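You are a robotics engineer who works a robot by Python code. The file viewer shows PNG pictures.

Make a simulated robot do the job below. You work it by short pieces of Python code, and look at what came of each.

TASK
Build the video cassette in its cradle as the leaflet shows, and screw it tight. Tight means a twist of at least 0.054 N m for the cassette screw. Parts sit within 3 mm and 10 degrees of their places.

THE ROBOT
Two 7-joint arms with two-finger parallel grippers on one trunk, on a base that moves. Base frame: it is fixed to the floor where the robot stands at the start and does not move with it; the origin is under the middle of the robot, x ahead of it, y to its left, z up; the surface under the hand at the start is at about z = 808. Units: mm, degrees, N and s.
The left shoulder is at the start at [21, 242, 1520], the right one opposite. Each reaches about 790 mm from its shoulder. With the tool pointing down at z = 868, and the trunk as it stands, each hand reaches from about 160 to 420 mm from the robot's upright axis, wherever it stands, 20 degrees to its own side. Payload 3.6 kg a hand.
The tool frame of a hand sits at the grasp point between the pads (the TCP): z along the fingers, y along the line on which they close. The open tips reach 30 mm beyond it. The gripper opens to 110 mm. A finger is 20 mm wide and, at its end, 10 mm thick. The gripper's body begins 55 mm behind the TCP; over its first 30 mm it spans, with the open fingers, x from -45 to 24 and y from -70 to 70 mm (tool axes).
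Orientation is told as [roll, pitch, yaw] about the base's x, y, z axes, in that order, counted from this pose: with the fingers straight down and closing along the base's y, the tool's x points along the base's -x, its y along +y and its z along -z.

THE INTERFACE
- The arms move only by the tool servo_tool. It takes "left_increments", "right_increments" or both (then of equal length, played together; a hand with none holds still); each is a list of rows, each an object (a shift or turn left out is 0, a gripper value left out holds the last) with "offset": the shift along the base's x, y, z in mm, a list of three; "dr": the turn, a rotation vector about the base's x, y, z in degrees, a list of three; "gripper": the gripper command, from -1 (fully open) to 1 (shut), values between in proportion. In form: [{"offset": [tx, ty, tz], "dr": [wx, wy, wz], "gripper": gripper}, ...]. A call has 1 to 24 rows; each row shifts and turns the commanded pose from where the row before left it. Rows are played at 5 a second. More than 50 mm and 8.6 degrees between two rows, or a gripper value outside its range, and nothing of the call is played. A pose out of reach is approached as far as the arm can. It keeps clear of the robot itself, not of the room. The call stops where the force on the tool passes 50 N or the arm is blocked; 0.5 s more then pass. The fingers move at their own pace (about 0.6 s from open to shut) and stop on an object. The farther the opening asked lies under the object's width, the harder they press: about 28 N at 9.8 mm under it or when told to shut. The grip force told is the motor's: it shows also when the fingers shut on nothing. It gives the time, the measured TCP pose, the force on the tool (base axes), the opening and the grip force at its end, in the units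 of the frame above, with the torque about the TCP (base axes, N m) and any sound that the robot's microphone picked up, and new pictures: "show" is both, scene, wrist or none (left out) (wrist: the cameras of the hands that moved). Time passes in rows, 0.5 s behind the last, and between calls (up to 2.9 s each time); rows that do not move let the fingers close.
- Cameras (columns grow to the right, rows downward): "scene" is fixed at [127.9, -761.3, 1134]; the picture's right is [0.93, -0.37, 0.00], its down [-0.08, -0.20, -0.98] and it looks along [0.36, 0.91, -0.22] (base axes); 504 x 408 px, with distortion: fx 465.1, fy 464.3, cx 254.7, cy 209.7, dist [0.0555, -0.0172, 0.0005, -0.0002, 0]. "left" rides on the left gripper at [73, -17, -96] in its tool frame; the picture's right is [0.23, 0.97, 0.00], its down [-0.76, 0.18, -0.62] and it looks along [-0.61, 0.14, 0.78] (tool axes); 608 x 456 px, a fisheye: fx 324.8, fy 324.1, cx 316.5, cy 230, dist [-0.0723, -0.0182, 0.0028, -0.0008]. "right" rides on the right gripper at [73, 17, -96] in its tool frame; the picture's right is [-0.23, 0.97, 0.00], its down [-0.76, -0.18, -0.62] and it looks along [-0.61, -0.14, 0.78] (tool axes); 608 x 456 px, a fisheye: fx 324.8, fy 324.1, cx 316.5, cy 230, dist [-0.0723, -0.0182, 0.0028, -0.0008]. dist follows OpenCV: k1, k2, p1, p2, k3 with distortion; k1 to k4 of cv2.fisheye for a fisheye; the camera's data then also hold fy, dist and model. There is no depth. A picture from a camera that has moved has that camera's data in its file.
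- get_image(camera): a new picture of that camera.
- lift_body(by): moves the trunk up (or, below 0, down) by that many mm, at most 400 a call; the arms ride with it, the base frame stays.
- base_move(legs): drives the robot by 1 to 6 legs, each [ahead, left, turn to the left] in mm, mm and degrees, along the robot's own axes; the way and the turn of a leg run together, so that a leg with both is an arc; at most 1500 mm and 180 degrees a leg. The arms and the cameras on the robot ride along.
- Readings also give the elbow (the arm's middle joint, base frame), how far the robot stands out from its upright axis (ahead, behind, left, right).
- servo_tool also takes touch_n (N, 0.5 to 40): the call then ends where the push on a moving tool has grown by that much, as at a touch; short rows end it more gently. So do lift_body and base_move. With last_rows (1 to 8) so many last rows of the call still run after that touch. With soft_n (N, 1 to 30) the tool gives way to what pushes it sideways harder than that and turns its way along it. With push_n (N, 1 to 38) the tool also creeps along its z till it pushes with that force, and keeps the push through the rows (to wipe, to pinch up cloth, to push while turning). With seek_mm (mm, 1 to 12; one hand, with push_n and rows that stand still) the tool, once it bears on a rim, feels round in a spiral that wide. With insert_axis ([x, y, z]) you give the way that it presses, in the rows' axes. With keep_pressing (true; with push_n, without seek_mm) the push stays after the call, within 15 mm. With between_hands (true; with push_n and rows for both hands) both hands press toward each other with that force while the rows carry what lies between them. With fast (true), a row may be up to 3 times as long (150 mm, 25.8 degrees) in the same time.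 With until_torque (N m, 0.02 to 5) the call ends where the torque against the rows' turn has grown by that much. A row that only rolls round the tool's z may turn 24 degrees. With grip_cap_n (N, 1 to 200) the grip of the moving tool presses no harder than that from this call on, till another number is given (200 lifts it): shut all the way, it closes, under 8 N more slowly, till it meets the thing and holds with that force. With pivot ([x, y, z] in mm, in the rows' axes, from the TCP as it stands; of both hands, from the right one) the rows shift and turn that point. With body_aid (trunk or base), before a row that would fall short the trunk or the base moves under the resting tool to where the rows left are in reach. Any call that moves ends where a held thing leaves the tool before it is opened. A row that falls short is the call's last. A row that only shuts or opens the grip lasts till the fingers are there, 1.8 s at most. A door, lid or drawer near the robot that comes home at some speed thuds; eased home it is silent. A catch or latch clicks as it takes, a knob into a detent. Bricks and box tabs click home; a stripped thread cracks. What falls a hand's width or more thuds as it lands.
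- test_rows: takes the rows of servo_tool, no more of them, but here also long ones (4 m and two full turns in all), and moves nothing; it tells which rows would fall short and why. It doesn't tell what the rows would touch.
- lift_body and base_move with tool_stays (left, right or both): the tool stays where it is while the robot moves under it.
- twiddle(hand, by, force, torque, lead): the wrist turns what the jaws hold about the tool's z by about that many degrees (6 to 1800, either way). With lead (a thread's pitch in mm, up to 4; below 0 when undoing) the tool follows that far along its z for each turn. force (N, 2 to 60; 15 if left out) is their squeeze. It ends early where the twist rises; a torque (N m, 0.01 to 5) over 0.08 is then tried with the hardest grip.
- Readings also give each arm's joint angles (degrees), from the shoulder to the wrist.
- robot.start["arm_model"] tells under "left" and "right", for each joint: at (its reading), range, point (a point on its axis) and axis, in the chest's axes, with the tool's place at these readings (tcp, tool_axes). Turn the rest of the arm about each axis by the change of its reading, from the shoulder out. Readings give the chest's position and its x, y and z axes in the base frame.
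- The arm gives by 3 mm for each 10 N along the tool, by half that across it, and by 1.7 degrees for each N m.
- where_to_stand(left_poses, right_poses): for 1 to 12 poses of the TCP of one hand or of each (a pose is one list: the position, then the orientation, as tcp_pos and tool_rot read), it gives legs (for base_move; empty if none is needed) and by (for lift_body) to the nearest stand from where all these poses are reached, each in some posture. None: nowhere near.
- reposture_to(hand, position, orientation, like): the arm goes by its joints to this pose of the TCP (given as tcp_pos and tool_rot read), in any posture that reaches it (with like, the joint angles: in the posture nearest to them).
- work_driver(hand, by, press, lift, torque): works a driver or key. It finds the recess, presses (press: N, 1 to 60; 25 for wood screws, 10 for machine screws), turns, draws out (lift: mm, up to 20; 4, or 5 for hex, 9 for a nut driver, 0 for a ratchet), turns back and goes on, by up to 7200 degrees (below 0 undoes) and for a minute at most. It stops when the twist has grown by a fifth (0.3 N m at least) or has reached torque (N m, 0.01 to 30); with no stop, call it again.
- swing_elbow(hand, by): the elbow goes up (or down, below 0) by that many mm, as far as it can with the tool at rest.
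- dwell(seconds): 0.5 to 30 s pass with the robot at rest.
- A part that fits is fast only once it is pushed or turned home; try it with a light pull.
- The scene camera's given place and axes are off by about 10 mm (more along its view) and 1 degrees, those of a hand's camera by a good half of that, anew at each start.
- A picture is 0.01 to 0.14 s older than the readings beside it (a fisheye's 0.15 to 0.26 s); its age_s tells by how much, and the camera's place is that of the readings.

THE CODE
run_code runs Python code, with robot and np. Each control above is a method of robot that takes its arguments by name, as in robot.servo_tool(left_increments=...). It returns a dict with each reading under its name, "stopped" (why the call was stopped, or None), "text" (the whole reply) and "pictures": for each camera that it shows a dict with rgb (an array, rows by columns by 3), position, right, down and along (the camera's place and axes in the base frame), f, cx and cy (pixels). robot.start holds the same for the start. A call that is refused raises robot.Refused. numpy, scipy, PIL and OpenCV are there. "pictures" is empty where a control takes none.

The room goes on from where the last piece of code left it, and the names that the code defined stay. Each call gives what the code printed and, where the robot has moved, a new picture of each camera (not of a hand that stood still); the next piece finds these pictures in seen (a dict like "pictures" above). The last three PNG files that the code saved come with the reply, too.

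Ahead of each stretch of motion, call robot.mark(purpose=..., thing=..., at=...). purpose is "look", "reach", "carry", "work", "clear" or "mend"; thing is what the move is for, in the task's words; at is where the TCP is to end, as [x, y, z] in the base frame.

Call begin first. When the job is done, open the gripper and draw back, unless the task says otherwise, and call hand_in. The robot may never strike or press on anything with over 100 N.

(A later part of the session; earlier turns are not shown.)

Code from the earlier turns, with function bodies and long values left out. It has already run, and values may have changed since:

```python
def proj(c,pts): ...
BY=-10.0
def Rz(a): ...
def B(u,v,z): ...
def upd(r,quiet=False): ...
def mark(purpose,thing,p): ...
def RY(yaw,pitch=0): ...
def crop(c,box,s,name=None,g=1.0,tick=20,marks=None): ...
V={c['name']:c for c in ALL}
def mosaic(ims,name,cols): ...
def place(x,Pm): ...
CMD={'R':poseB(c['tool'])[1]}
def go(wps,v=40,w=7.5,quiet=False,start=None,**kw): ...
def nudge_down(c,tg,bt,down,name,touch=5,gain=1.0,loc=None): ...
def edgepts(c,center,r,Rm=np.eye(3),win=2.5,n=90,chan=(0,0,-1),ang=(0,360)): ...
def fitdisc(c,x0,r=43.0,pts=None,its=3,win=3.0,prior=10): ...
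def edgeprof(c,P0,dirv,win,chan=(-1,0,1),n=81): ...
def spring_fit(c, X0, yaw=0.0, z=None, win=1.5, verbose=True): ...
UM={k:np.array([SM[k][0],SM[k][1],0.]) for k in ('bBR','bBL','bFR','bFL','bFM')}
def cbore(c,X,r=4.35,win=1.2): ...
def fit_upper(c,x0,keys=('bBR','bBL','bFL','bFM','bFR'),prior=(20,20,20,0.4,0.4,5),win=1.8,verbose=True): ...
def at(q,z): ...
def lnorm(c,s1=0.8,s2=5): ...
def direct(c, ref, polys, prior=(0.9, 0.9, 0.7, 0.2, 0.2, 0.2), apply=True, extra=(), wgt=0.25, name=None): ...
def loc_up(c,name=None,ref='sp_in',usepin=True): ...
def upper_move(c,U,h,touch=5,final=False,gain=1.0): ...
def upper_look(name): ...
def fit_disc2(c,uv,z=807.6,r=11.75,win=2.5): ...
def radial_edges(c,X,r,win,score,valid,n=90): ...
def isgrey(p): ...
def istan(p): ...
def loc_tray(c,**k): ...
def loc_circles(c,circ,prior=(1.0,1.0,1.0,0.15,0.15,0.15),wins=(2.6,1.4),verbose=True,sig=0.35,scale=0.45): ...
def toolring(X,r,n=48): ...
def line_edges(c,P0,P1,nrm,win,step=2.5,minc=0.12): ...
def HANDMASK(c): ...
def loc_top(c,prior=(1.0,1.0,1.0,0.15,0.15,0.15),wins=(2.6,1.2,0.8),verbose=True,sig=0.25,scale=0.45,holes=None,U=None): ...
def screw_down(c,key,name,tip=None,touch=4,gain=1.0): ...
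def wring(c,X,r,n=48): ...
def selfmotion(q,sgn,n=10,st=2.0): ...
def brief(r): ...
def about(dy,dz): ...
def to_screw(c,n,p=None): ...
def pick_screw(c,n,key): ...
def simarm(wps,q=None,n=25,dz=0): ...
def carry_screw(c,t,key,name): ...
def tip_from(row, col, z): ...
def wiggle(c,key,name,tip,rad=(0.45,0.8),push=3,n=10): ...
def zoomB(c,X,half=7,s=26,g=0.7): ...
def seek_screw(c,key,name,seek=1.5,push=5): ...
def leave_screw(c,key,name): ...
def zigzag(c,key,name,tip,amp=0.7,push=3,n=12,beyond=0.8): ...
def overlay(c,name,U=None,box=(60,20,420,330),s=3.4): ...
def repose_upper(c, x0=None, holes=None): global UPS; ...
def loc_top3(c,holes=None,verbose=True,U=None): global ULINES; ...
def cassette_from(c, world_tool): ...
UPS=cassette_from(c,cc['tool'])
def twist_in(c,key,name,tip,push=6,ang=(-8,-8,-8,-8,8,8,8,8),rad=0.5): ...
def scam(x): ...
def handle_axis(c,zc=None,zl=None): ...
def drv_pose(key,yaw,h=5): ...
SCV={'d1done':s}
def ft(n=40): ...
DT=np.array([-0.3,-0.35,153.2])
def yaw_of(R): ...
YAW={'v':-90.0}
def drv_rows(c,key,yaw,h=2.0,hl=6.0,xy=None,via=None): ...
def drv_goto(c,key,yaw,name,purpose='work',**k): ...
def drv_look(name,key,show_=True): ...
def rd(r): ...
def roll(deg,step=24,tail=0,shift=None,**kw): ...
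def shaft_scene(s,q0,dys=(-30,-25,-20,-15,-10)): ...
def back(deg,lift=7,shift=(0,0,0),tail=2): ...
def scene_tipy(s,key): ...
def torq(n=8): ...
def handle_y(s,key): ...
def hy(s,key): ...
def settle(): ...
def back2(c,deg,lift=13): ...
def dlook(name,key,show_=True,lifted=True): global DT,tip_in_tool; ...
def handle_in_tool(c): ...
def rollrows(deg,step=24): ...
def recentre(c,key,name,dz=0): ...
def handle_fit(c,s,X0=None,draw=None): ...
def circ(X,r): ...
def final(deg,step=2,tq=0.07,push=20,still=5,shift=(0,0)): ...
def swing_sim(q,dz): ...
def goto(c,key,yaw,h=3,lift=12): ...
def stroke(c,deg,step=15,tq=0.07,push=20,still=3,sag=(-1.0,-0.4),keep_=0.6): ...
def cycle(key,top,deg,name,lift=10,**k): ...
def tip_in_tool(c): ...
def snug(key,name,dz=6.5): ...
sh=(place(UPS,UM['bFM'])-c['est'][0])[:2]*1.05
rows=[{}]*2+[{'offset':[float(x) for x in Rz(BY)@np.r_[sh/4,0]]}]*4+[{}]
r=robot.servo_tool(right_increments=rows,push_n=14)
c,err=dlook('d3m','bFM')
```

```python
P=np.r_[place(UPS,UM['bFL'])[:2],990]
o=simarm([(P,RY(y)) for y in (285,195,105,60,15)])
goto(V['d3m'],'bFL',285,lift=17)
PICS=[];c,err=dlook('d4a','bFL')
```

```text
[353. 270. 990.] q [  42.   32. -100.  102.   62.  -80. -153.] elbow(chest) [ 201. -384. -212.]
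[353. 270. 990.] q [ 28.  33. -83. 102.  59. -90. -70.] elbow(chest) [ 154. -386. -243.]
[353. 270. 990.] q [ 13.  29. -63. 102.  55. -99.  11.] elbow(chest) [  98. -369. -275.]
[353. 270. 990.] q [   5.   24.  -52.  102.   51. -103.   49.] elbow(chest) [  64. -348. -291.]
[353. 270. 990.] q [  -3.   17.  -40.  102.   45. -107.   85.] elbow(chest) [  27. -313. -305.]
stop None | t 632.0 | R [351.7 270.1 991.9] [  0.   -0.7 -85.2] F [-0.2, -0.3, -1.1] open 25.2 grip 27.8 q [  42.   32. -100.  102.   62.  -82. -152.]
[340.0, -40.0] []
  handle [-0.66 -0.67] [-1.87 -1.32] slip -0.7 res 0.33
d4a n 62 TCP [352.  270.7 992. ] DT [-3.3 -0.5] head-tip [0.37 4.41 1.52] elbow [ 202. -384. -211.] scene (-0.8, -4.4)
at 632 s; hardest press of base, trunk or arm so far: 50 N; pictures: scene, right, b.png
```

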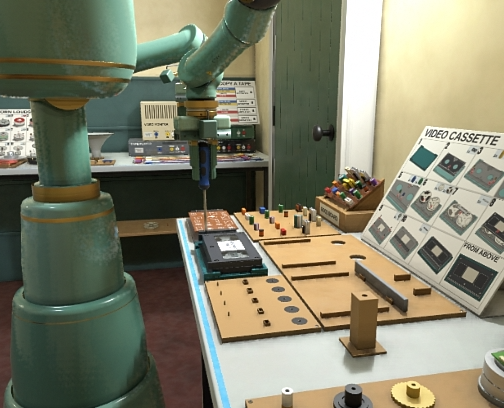

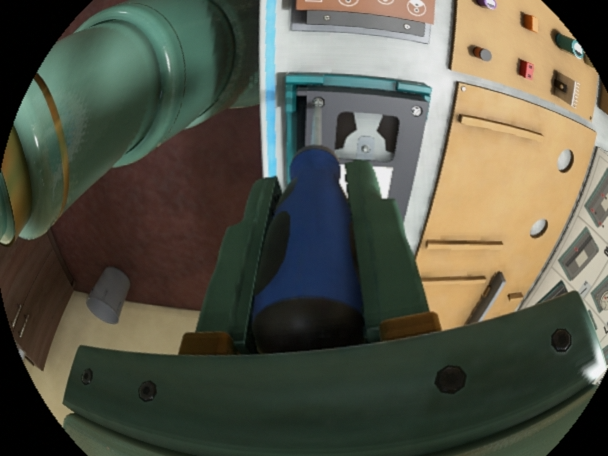

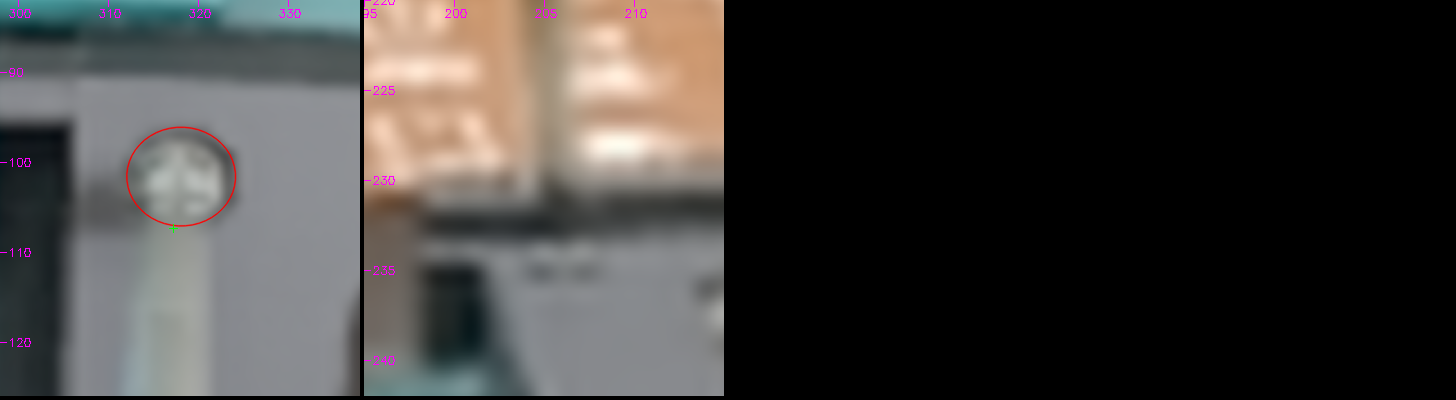

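```python
def recentre(c,key,name,dz=0):
    p,R=c['est'];CMD['R']=R;Rt=RY(YAW['v']);tgt=np.r_[(place(UPS,UM[key])-Rt@DT)[:2],p[2]+dz]
    mark('work','screw',tgt);r=go([dict(p=p+[0,0,dz*0.85],n=1),dict(p=tgt,R=Rt,n=2),dict(p=tgt,n=2)],start=(p,R));return dlook(name,key)
RUN=dict(step=15,tq=0.065,push=12,still=2,sag=(-0.5,-0.5),keep_=0.6)
c,err=recentre(c,'bFL','d4b',dz=4)
if np.hypot(*err[:2])<2.5:
    mark('work','screw',[353.3,270,990])
    r=stroke(c,-270,**RUN);settle();c,err=dlook('d4c','bFL',lifted=False);print(hy(SCV['d4c'],'bFL'))
```

```text
stop None | t 633.1 | R [354.3 273.7 995. ] [ -0.2  -0.1 -85.4] F [-0.8, -0.1, -1.6] open 25.2 grip 27.5 q [  42.   32. -100.  103.   63.  -82. -152.]
  handle [-0.72 -0.67] [-2.01 -1.05] slip -0.8 res 0.34
d4b n 64 TCP [353.6 273.  995.3] DT [-3.2 -0.8] head-tip [ 0.21  0.71 -1.61] elbow [ 203. -385. -210.] scene (-0.9, -4.2)
t 637.8 stop None P [348.5 270.5 988.6] rot [-0.1, -0.1, 4.7] F [-0.7, -1.8, 9.9] T [-0.19, 0.08, 0.0] open 25.2 []
yaw 14.7 [80.0, -310.0] turned in all 270 took 4.7 of 4.7
d4c n 100 TCP [349.7 270.9 988.5] DT [-3.2 -0.8] head-tip [-0.07 -0.77  5.24] elbow [  26. -313. -305.] scene (-0.5, -4.0)
14.5
at 638 s; hardest press of base, trunk or arm so far: 50 N; pictures: scene, right, b.png
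```

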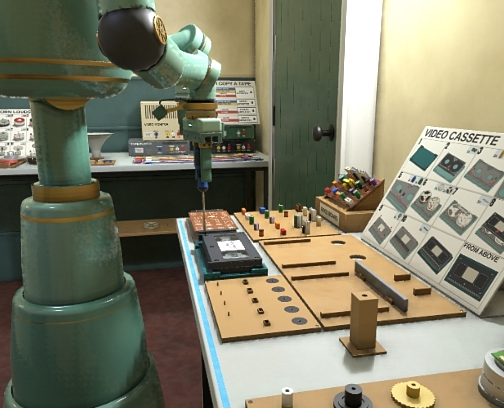

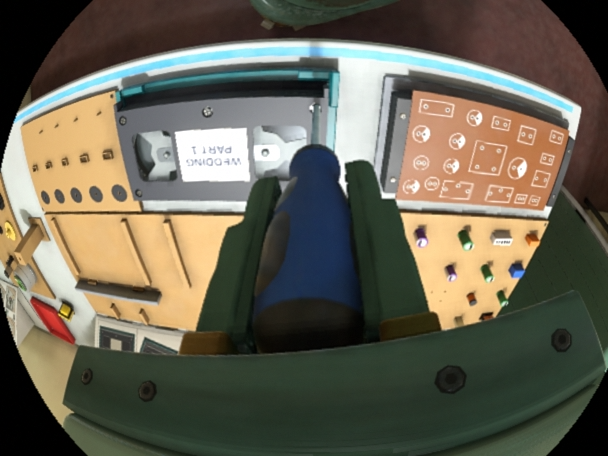

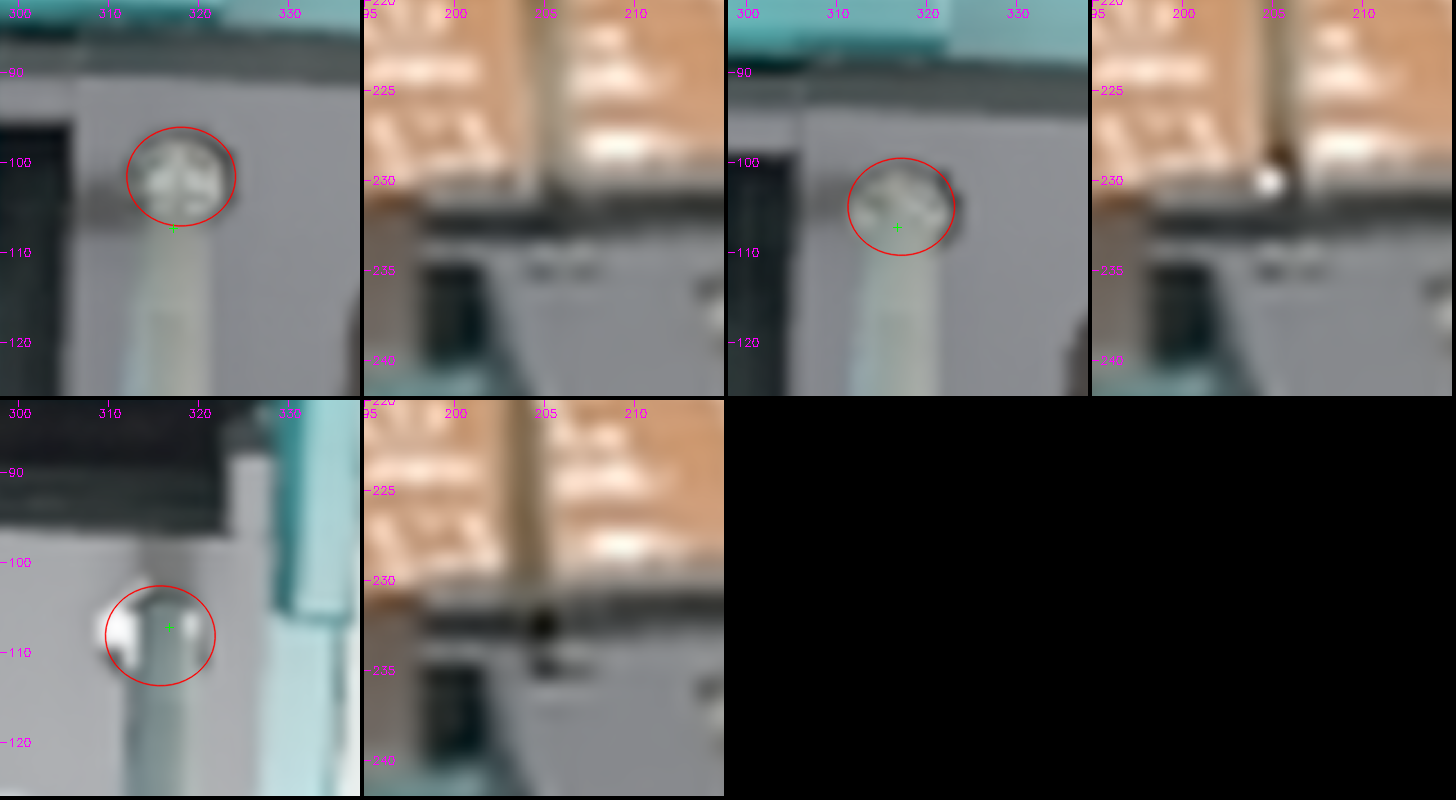

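```python
print(np.round(tip_in_tool(V['d4c']),1))
mosaic([zoomB(V[n],place(UPS,UM[k]),half=8,s=21,g=0.8) for n,k in [('d4a','bFL'),('d4b','bFL'),('d4c','bFL'),('d3d','bFM'),('d2b','bFR'),('d3m','bFL'),('d4c','bFM'),('d4b','bBL')]],'a.png',4)
q0=proj(V['scn'],B(*place(UPS,UM['bFL'])))
mosaic([crop(SCV[n],(q0[0]-14,q0[1]-60,q0[0]+14,q0[1]+6),11,None,g=0.7,tick=5) for n in ['d3m','d4a','d4b','d4c']],'b.png',4)
```

```text
handle [-0.27 -0.64] [-2.23 -1.82] slip -0.6 res 0.37
[ -1.9   0.2 153.8]
at 638 s; hardest press of base, trunk or arm so far: 50 N; pictures: a.png, b.png
```

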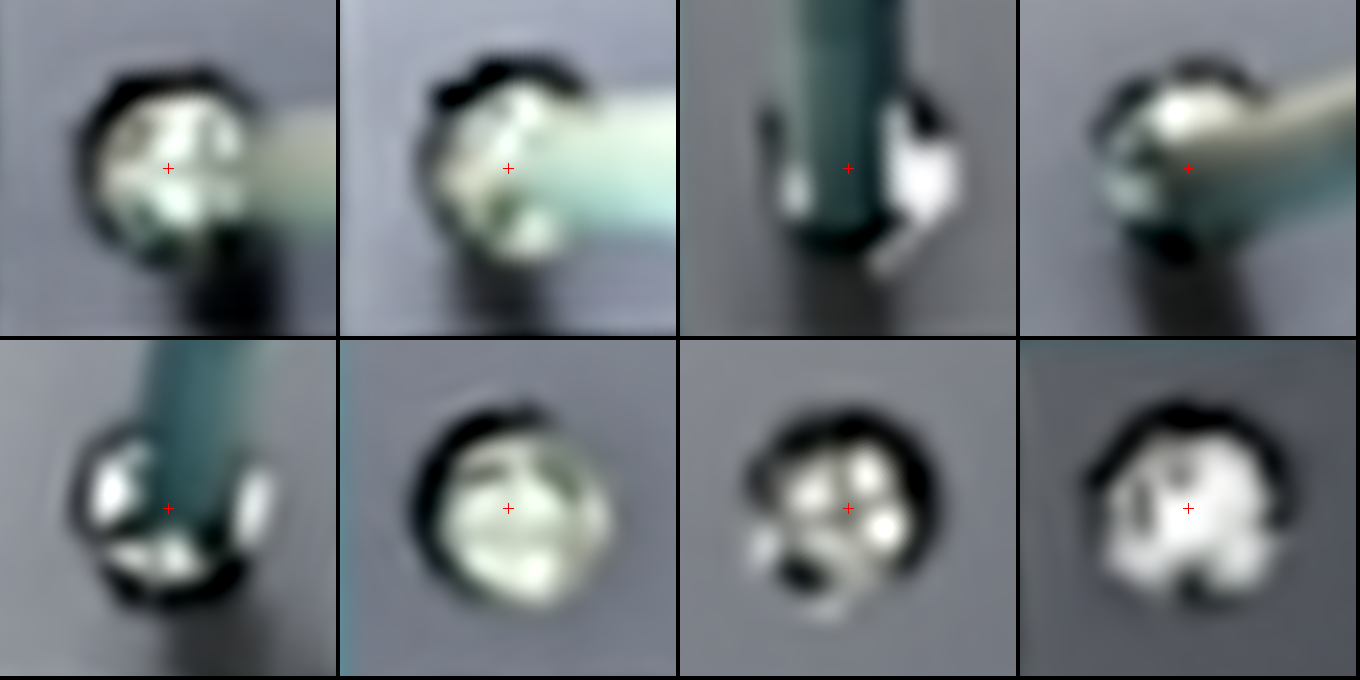

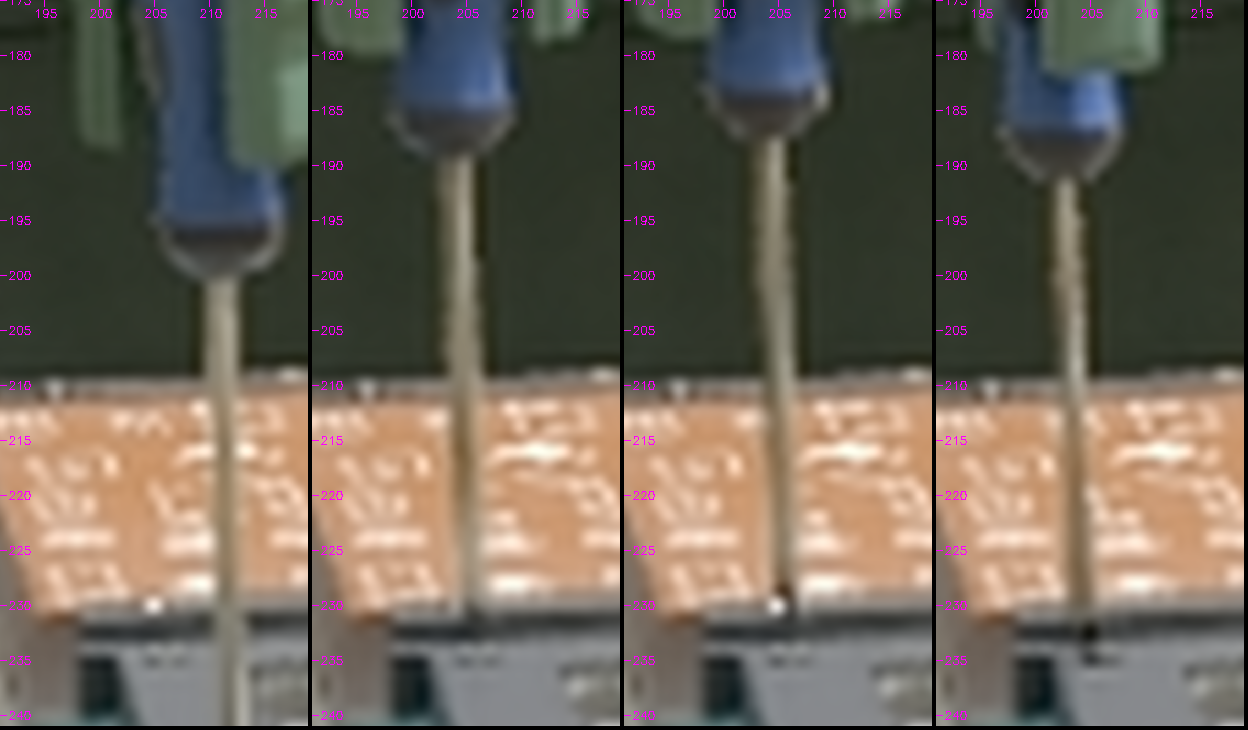

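```python
RUN.update(keep_=0.85,sag=(0,-0.6))
PICS=[]
c,r=cycle('bFL',285,270,'d4d',lift=12,**RUN)
mosaic([zoomB(V[n],place(UPS,UM[k]),half=8,s=21,g=0.8) for n,k in [('d4b','bFL'),('d4c','bFL'),('d4du','bFL')]+([('d4dd','bFL')] if r else [])],'a.png',4)
```

```text
t 641.7 stop None P [354.2 273.9 998. ] rot [0.0, -0.1, -85.3] F [0.7, 0.6, -0.2] T [-0.02, -0.03, 0.0] open 25.2 []
[350.0, -40.0]
  handle [-0.18 -0.72] [-2.26 -1.04] slip -0.6 res 0.32
d4du n 62 TCP [354.1 273.2 997.9] DT [-1.7 -0.9] head-tip [-0.36 -0.89 -4.4 ] elbow [ 204. -385. -208.] scene (0.5, -8.1)
t 646.4 stop None P [350.9 268.6 989.4] rot [0.4, -0.2, 5.1] F [-0.4, -0.5, 12.5] T [-0.05, 0.12, 0.04] open 25.2 []
yaw 15.1 [80.0, -310.0] turned in all 540 took 4.7 of 4.7
d4dd n 92 TCP [350.8 269.  988.8] DT [-1.7 -0.9] head-tip [0.9  0.27 4.64] elbow [  28. -318. -303.] scene (-0.5, -3.3)
15.0
at 647 s; hardest press of base, trunk or arm so far: 50 N; pictures: scene, b.png, a.png
```

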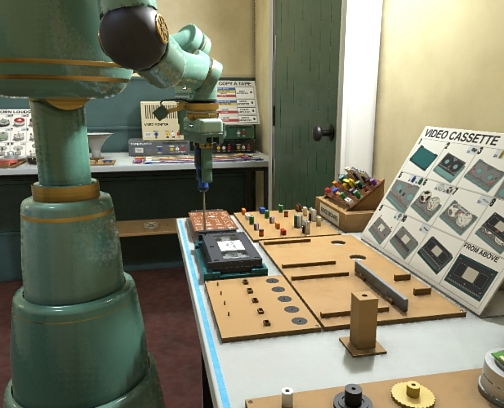

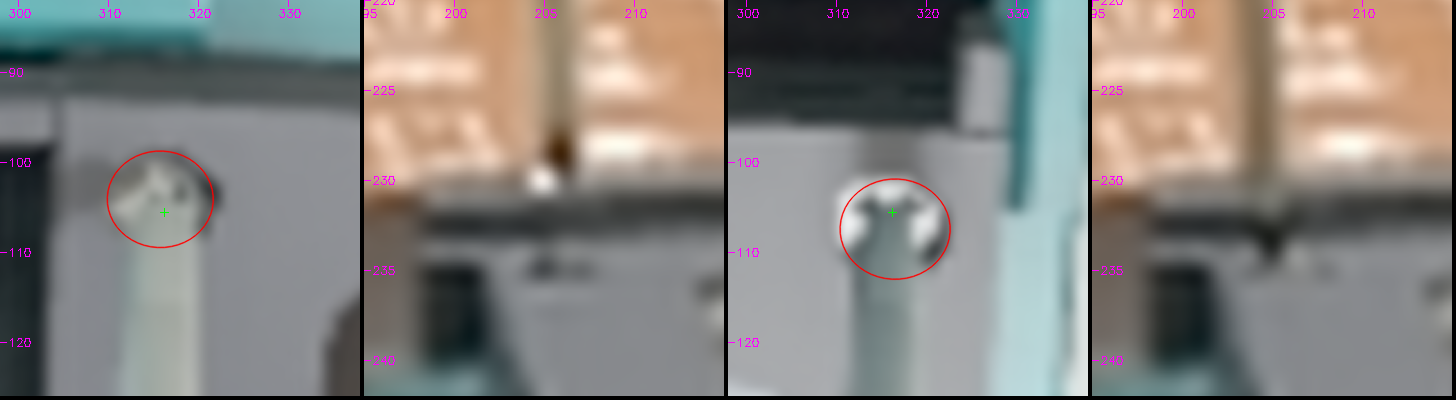

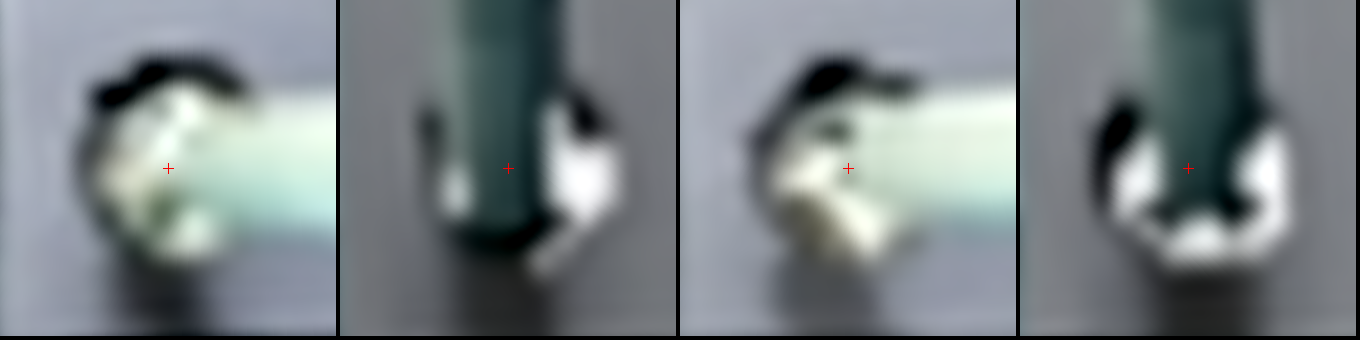

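```python
PICS=[];RUN.update(sag=(0.3,-0.3))
for nm in ['d4e','d4f']:
    c,r=cycle('bFL',285,270,nm,lift=11,**RUN)
    if r is None or r['stopped']: break
```

```text
t 650.4 stop None P [354.7 272.6 994.8] rot [0.1, 0.2, -85.2] F [-0.3, 0.4, -0.9] T [0.0, 0.01, 0.01] open 25.2 []
[350.0, -40.0]
  handle [-0.1  -0.84] [-2.31 -1.01] slip -0.6 res 0.39
d4eu n 61 TCP [353.5 270.8 994.8] DT [-1.4 -1.3] head-tip [ 0.66  0.56 -1.37] elbow [ 204. -386. -208.] scene (-0.1, -6.9)
t 655.1 stop None P [352.  271.7 987.1] rot [0.2, -0.1, 4.8] F [-0.9, -1.0, 10.4] T [-0.13, 0.03, -0.01] open 25.2 []
yaw 14.8 [80.0, -310.0] turned in all 810 took 4.7 of 4.7
d4ed n 105 TCP [351.8 270.5 987.1] DT [-1.4 -1.3] head-tip [-0.08 -0.03  6.42] elbow [  30. -316. -304.] scene (-0.5, -3.2)
None
t 659.3 stop None P [354.2 272.5 995.1] rot [0.1, 0.1, -85.2] F [-0.5, -0.1, -1.0] T [-0.07, -0.01, 0.0] open 25.2 []
[350.0, -40.0]
  handle [ 0.35 -0.96] [-2.75 -1.02] slip -0.5 res 0.44
d4fu n 59 TCP [353.4 272.3 995. ] DT [ 0.2 -1.5] head-tip [ 1.21 -2.   -1.54] elbow [ 205. -384. -208.] scene (-0.1, -7.2)
t 664.0 stop None P [355.  270.5 986.5] rot [0.3, 0.3, 5.1] F [-0.4, -1.1, 11.3] T [-0.1, 0.19, -0.04] open 25.2 []
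yaw 15.1 [80.0, -310.0] turned in all 1080 took 4.7 of 4.7
d4fd n 98 TCP [353.8 271.4 986.4] DT [ 0.2 -1.5] head-tip [ 0.32 -0.17  7.06] elbow [  32. -316. -304.] scene (-0.1, -3.1)
None
at 665 s; hardest press of base, trunk or arm so far: 50 N; pictures: scene, right, b.png
```

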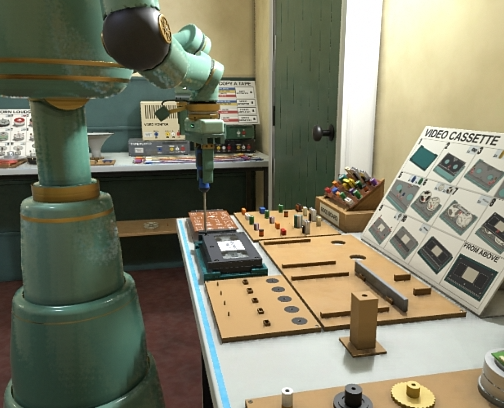

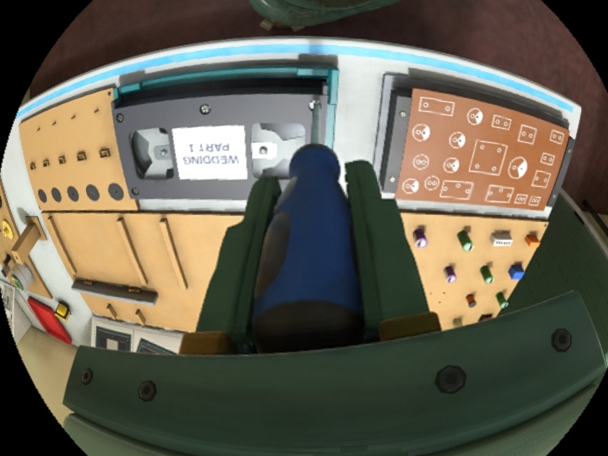

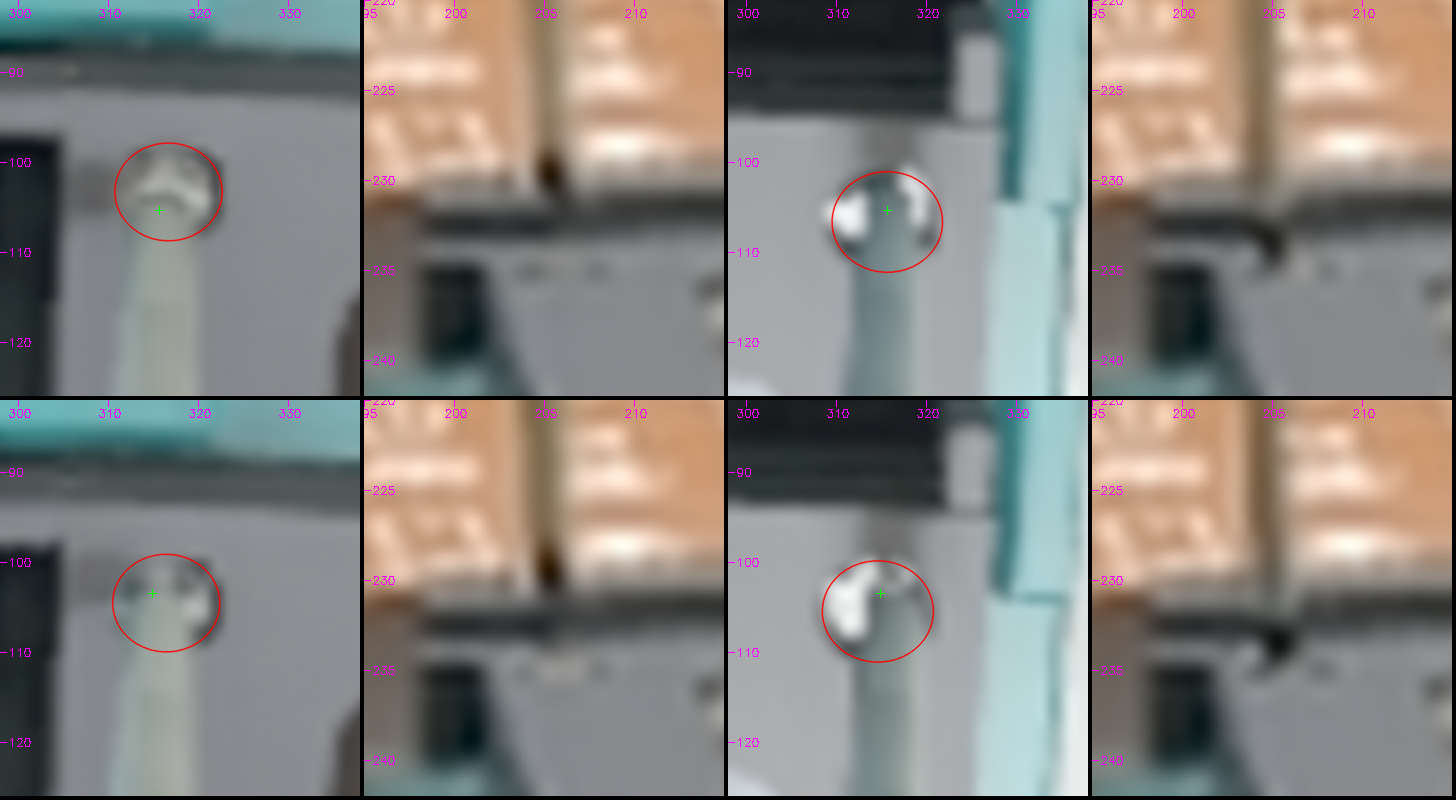

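```python
FIN=dict(step=15,tq=0.07,push=20,still=3,sag=(-0.5,-0.9),keep_=0.85)
PICS=[]
c,r=cycle('bFL',285,270,'d4g',lift=11,**FIN)
if r is not None and not r['stopped']:
    c,r=cycle('bFL',285,240,'d4h',lift=15,**{**FIN,'step':12})
```

```text
t 668.0 stop None P [354.8 270.8 994.4] rot [-0.1, 0.1, -85.2] F [-0.1, -0.3, -0.1] T [0.01, 0.01, 0.01] open 25.2 []
[350.0, -40.0]
  handle [ 0.32 -0.76] [-2.66 -1.09] slip -0.3 res 0.39
d4gu n 62 TCP [356.  269.9 994.3] DT [ 0. -1.] head-tip [-1.59  0.35 -1.08] elbow [ 205. -387. -207.] scene (1.0, -6.8)
t 673.0 stop None P [352.4 272.4 984.7] rot [0.0, -0.3, 5.0] F [0.4, -0.4, 16.9] T [-0.06, -0.12, 0.01] open 25.2 []
yaw 15.0 [80.0, -310.0] turned in all 1350 took 5.0 of 4.9
d4gd n 105 TCP [352.1 271.5 984.8] DT [ 0. -1.] head-tip [ 0.31 -0.18  8.36] elbow [  27. -310. -305.] scene (0.0, -2.8)
None
t 677.0 stop None P [352.3 270.5 993.8] rot [-0.1, -0.1, -85.2] F [0.0, 0.9, -2.1] T [0.01, 0.0, 0.02] open 25.2 []
[350.0, -40.0]
  handle [ 0.17 -1.  ] [-2.74 -1.22] slip 0.2 res 0.37
d4hu n 62 TCP [352.8 270.1 993.6] DT [-0.2 -1.3] head-tip [ 1.85  0.91 -0.88] elbow [ 202. -386. -210.] scene (-0.4, -6.5)
t 681.5 stop stopped in row 14 (right hand): the torque grew by the amount asked; the commanded pose is now the measured one P [355.4 268.9 985.4] rot [0.0, 0.5, 168.9] F [0.9, 0.8, 1.2] T [0.0, -0.1, -0.01] open 25.2 []
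yaw 178.9 [240.0, -150.0] turned in all 1456 took 4.5 of 5.3
d4hd n 141 TCP [355.2 268.7 985.4] DT [-0.2 -1.3] head-tip [-3.05  0.09  7.22] elbow [ 145. -384. -249.] scene (1.6, -2.9)
14.93
at 682 s; hardest press of base, trunk or arm so far: 50 N; pictures: scene, right, b.png
```

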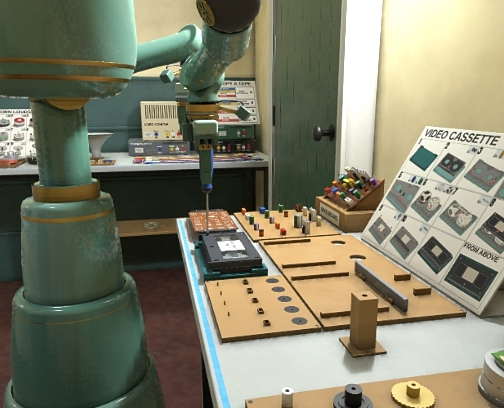

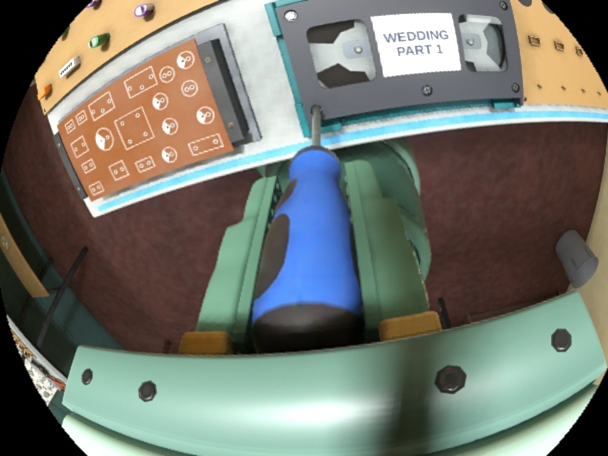

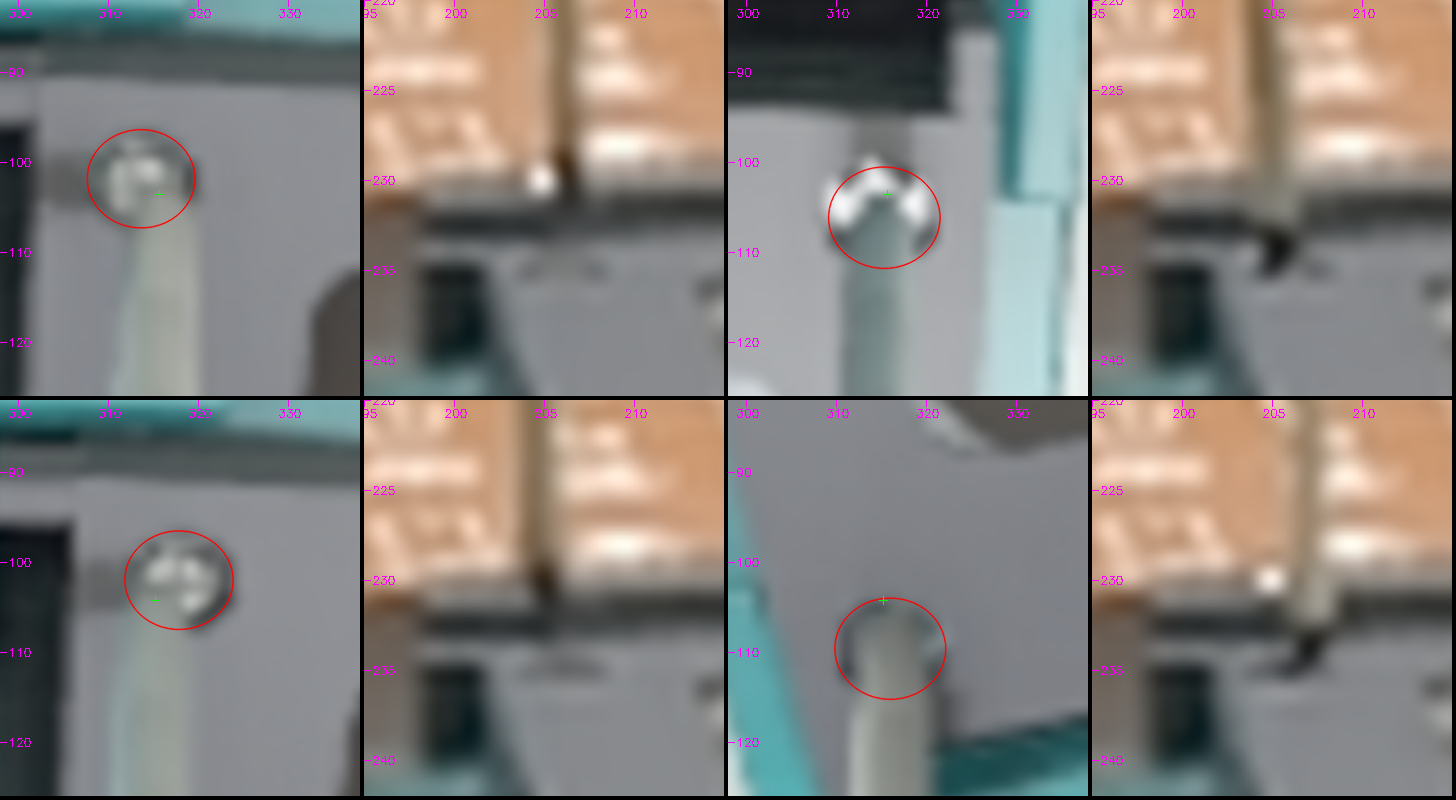

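```python
def snug(key,name,dz=7.5,tq=0.075,sag=(-0.5,-0.8)):
    c,err=dlook(name+'0',key,show_=False)
    c,err=recentre(c,key,name+'1',dz=dz)
    if np.hypot(*err[:2])>2.5: print('far off');return c,None
    mark('work','screw',np.r_[c['est'][0][:2],c['est'][0][2]-dz])
    off=lambda d:[float(x) for x in Rz(BY)@np.r_[d[:2],0]]
    rows=[{'offset':off(err)},{},{},{'offset':off(np.array(sag))},{},{}]+[{'dr':[0,0,-2.5]}]*18
    r=robot.servo_tool(right_increments=rows,push_n=20,until_torque=tq);upd(r,True);rd(r)
    y=r['right_tool_rot'][2]+10;y0=YAW['v'];YAW['v']=y0-20+((y-y0+20+180)%360-180);print('yaw',round(YAW['v'],1),'turned',round(y0-YAW['v'],1))
    settle();c,err=dlook(name+'2',key);return c,r
PICS=[];c,r=snug('bFL','d4k')
```

```text
handle [-0.1  -0.48] [-2.33 -1.6 ] slip 0.8 res 0.41
d4k0 n 138 TCP [355.2 268.7 985.5] DT [-1.4  0.3] head-tip [-1.86  1.71  6.6 ] elbow [ 145. -384. -249.] scene (1.6, -2.9)
stop None | t 683.1 | R [354.6 271.5 993. ] [  0.   -0.2 168.4] F [0.4, 0.0, -0.7] open 25.2 grip 27.9 q [ 26.  32. -79. 102.  60. -92. -55.]
  handle [ 0.02 -0.53] [-2.34 -1.83] slip 0.8 res 0.48
d4k1 n 144 TCP [354.5 270.1 992.8] DT [-1.1  0.5] head-tip [ 0.34  0.5  -0.69] elbow [ 147. -385. -248.] scene (0.8, -6.6)
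t 685.2 stop stopped in row 9 (right hand): the torque grew by the amount asked; the commanded pose is now the measured one P [355.7 274.4 985. ] rot [-0.1, -0.1, 167.3] F [-0.1, 0.0, 1.5] T [-0.02, -0.03, 0.01] open 25.2 []
yaw 177.3 turned 1.6
  handle [-0.08 -0.41] [-2.63 -2.05] slip 0.6 res 0.4
d4k2 n 141 TCP [355.  271.9 985. ] DT [-0.9  1.1] head-tip [-0.62 -0.99  7.23] elbow [ 146. -381. -250.] scene (1.1, -3.1)
at 686 s; hardest press of base, trunk or arm so far: 50 N; pictures: scene, right, b.png
```

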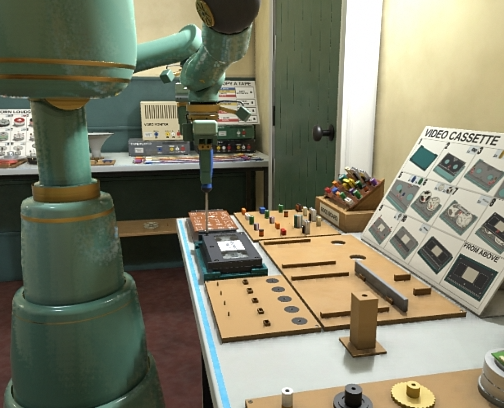

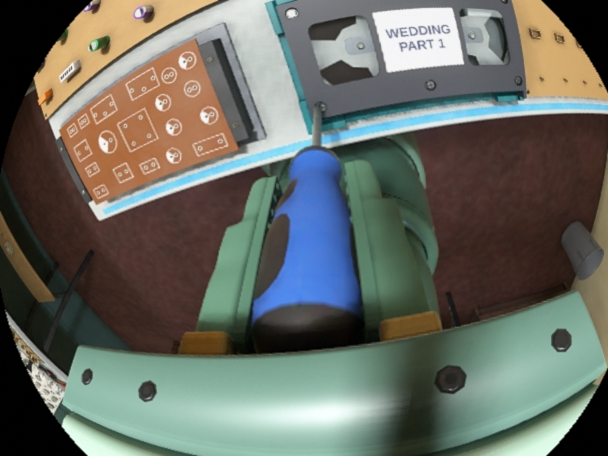

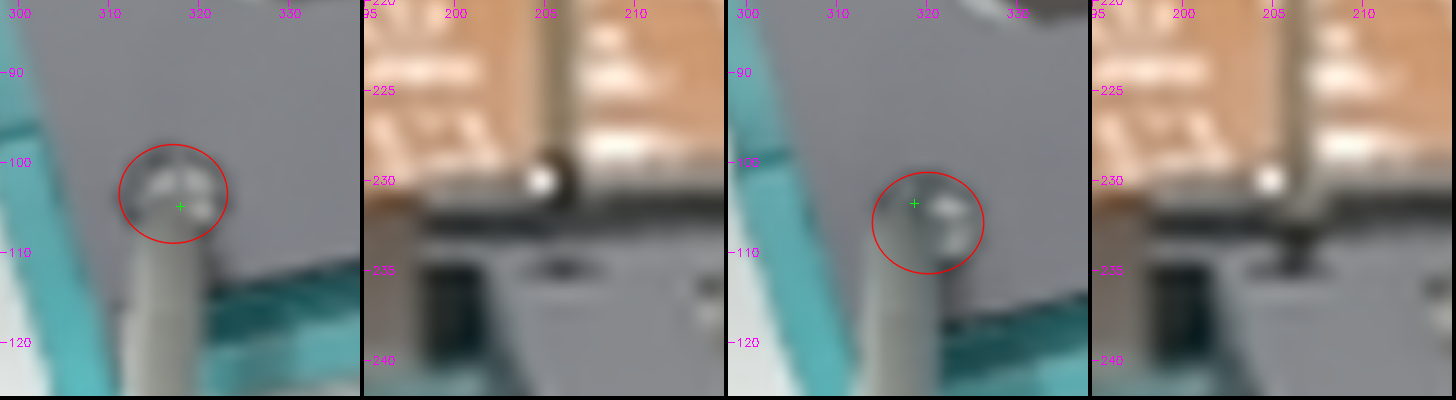

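```python
_tit=tip_in_tool
def tip_in_tool(c):
    t=_tit(c);t[1]=c['hab'][0][1]*1.5+0.2;return t
PICS=[];c,r=snug('bFL','d4l',dz=6.5,sag=(-0.7,-1.6))
```

```text
handle [-0.03 -0.42] [-2.45 -1.95] slip 0.8 res 0.38
d4l0 n 139 TCP [355.1 271.9 985.1] DT [-1.1 -0.4] head-tip [-0.6  -2.53  7.01] elbow [ 146. -381. -250.] scene (1.1, -3.1)
stop None | t 686.9 | R [355.3 269.3 991.7] [ -0.1  -0.2 166.6] F [0.2, 0.4, -0.5] open 25.2 grip 27.5 q [ 26.  32. -79. 102.  59. -92. -53.]
  handle [-0.02 -0.44] [-2.46 -1.42] slip 0.8 res 0.39
d4l1 n 145 TCP [355.1 269.4 991.7] DT [-1.  -0.5] head-tip [-0.34 -0.03  0.32] elbow [ 145. -385. -248.] scene (0.8, -5.5)
t 689.1 stop stopped in row 9 (right hand): the torque grew by the amount asked; the commanded pose is now the measured one P [354.4 269.3 985.5] rot [-0.2, 0.0, 164.8] F [0.0, 0.5, 0.8] T [0.02, -0.04, 0.0] open 25.2 []
yaw 174.8 turned 2.5
  handle [-0.1  -0.46] [-2.38 -1.81] slip 1.0 res 0.34
d4l2 n 136 TCP [354.6 269.2 985.5] DT [-1.3 -0.5] head-tip [-0.27 -0.25  6.43] elbow [ 143. -384. -250.] scene (0.8, -2.9)
at 690 s; hardest press of base, trunk or arm so far: 50 N; pictures: scene, b.png
```

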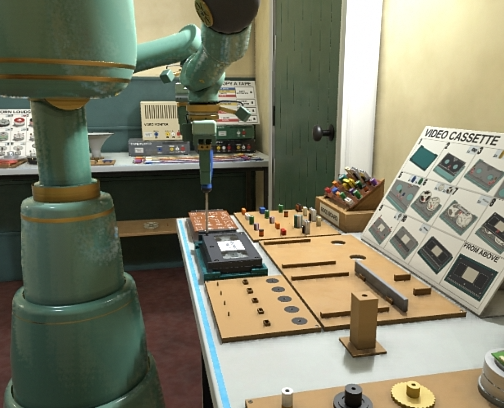

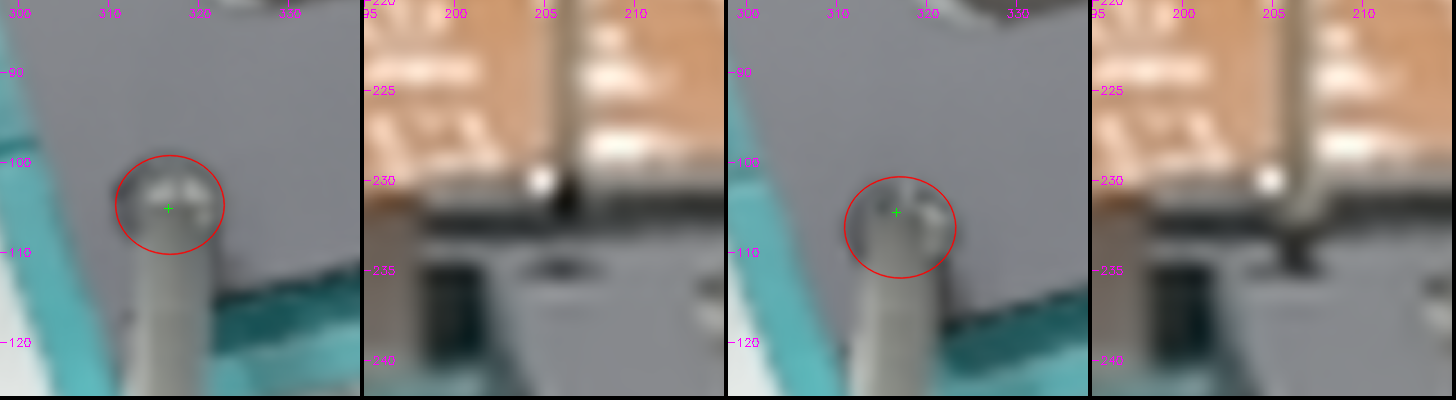

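```python
P=np.r_[place(UPS,UM['bBL'])[:2],990]
o=simarm([(P,RY(y)) for y in (230,280,190,100,55,10)])
goto(V['d4l2'],'bBL',280,lift=13)
PICS=[];c,err=dlook('d5a','bBL')
```

```text
[430. 271. 990.] q [  38.   34.  -85.   92.   67.  -81. -116.] elbow(chest) [ 192. -390. -215.]
[430. 271. 990.] q [  43.   34.  -93.   92.   68.  -77. -164.] elbow(chest) [ 207. -391. -201.]
[430. 271. 990.] q [ 34.  33. -79.  92.  66. -85. -78.] elbow(chest) [ 178. -388. -226.]
[430. 271. 990.] q [ 23.  30. -64.  92.  62. -93.   7.] elbow(chest) [ 144. -376. -254.]
[430. 271. 990.] q [ 18.  27. -55.  92.  60. -97.  49.] elbow(chest) [ 123. -364. -269.]
[430. 271. 990.] q [  12.   23.  -46.   92.   56. -102.   89.] elbow(chest) [ 100. -344. -285.]
stop None | t 691.8 | R [430.1 273.4 994.1] [ -0.1   0.  -90.9] F [0.4, 0.2, -0.5] open 25.2 grip 28.1 q [  44.   34.  -94.   93.   69.  -78. -162.]
[360.0, -10.0] []
  handle [-0.45 -0.66] [-2.24 -2.03] slip 0.7 res 0.34
d5a n 33 TCP [430.3 273.7 993.9] DT [-2.3 -0.8] head-tip [ 0.67 -0.42 -1.71] elbow [ 211. -390. -198.] scene (0.4, -6.8)
at 692 s; hardest press of base, trunk or arm so far: 50 N; pictures: scene, right, b.png
```

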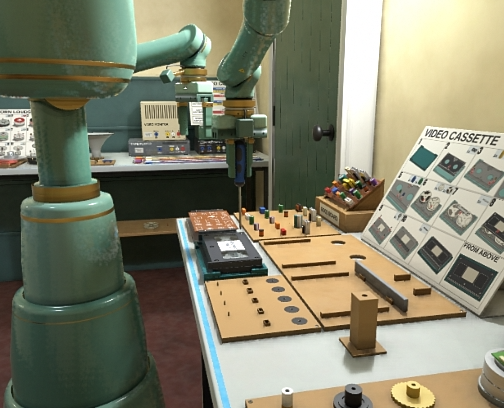

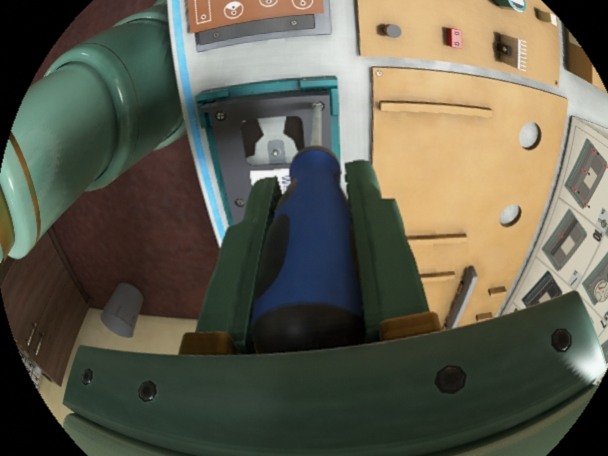

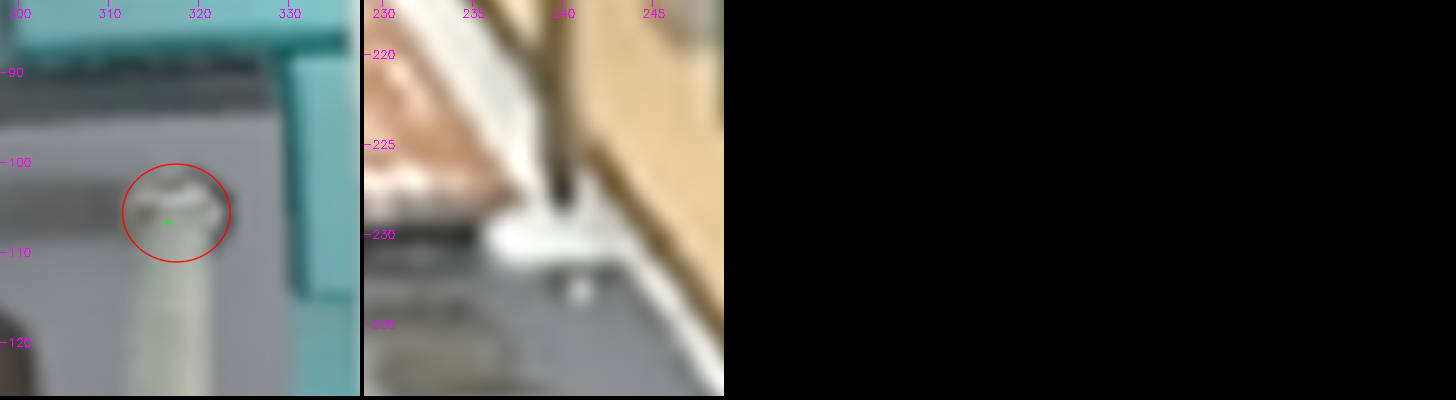

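```python
RUN=dict(step=15,tq=0.065,push=12,still=2,sag=(-0.3,-0.6),keep_=0.8)
mark('work','screw',[430.3,271,988.5])
r=stroke(c,-270,**RUN);settle();c,err=dlook('d5b','bBL',lifted=False)
if not r['stopped']: c,r=cycle('bBL',280,270,'d5c',lift=11,**RUN)
```

```text
t 696.7 stop None P [427.2 272.9 987.9] rot [-0.2, 0.0, -0.7] F [-0.8, 0.6, 8.8] T [0.09, 0.11, 0.01] open 25.2 []
yaw 9.3 [110.0, -280.0] turned in all 271 took 4.9 of 4.7
d5b n 166 TCP [427.2 271.6 987.7] DT [-2.3 -0.8] head-tip [ 0.56 -0.5   4.51] elbow [ 101. -346. -284.] scene (-0.7, -4.1)
t 700.8 stop None P [431.3 272.5 994.6] rot [-0.1, -0.1, -90.1] F [-0.2, -0.1, 0.0] T [0.03, 0.01, -0.01] open 25.2 []
[360.0, -10.0]
  handle [-0.05 -0.71] [-2.31 -1.35] slip 0.9 res 0.33
d5cu n 34 TCP [430.3 272.4 994.4] DT [-1.3 -0.9] head-tip [ 0.81  0.09 -2.43] elbow [ 211. -391. -198.] scene (0.8, -7.2)
t 705.6 stop None P [427.9 272.4 986.2] rot [-0.2, -0.1, 0.1] F [-0.4, -0.1, 8.9] T [-0.05, 0.03, 0.05] open 25.2 []
yaw 10.1 [110.0, -280.0] turned in all 541 took 4.8 of 4.7
d5cd n 158 TCP [427.4 272.3 986.5] DT [-1.3 -0.9] head-tip [ 0.94 -0.68  5.43] elbow [ 100. -343. -285.] scene (-0.7, -3.7)
None
at 706 s; hardest press of base, trunk or arm so far: 50 N; pictures: scene, right, b.png
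```

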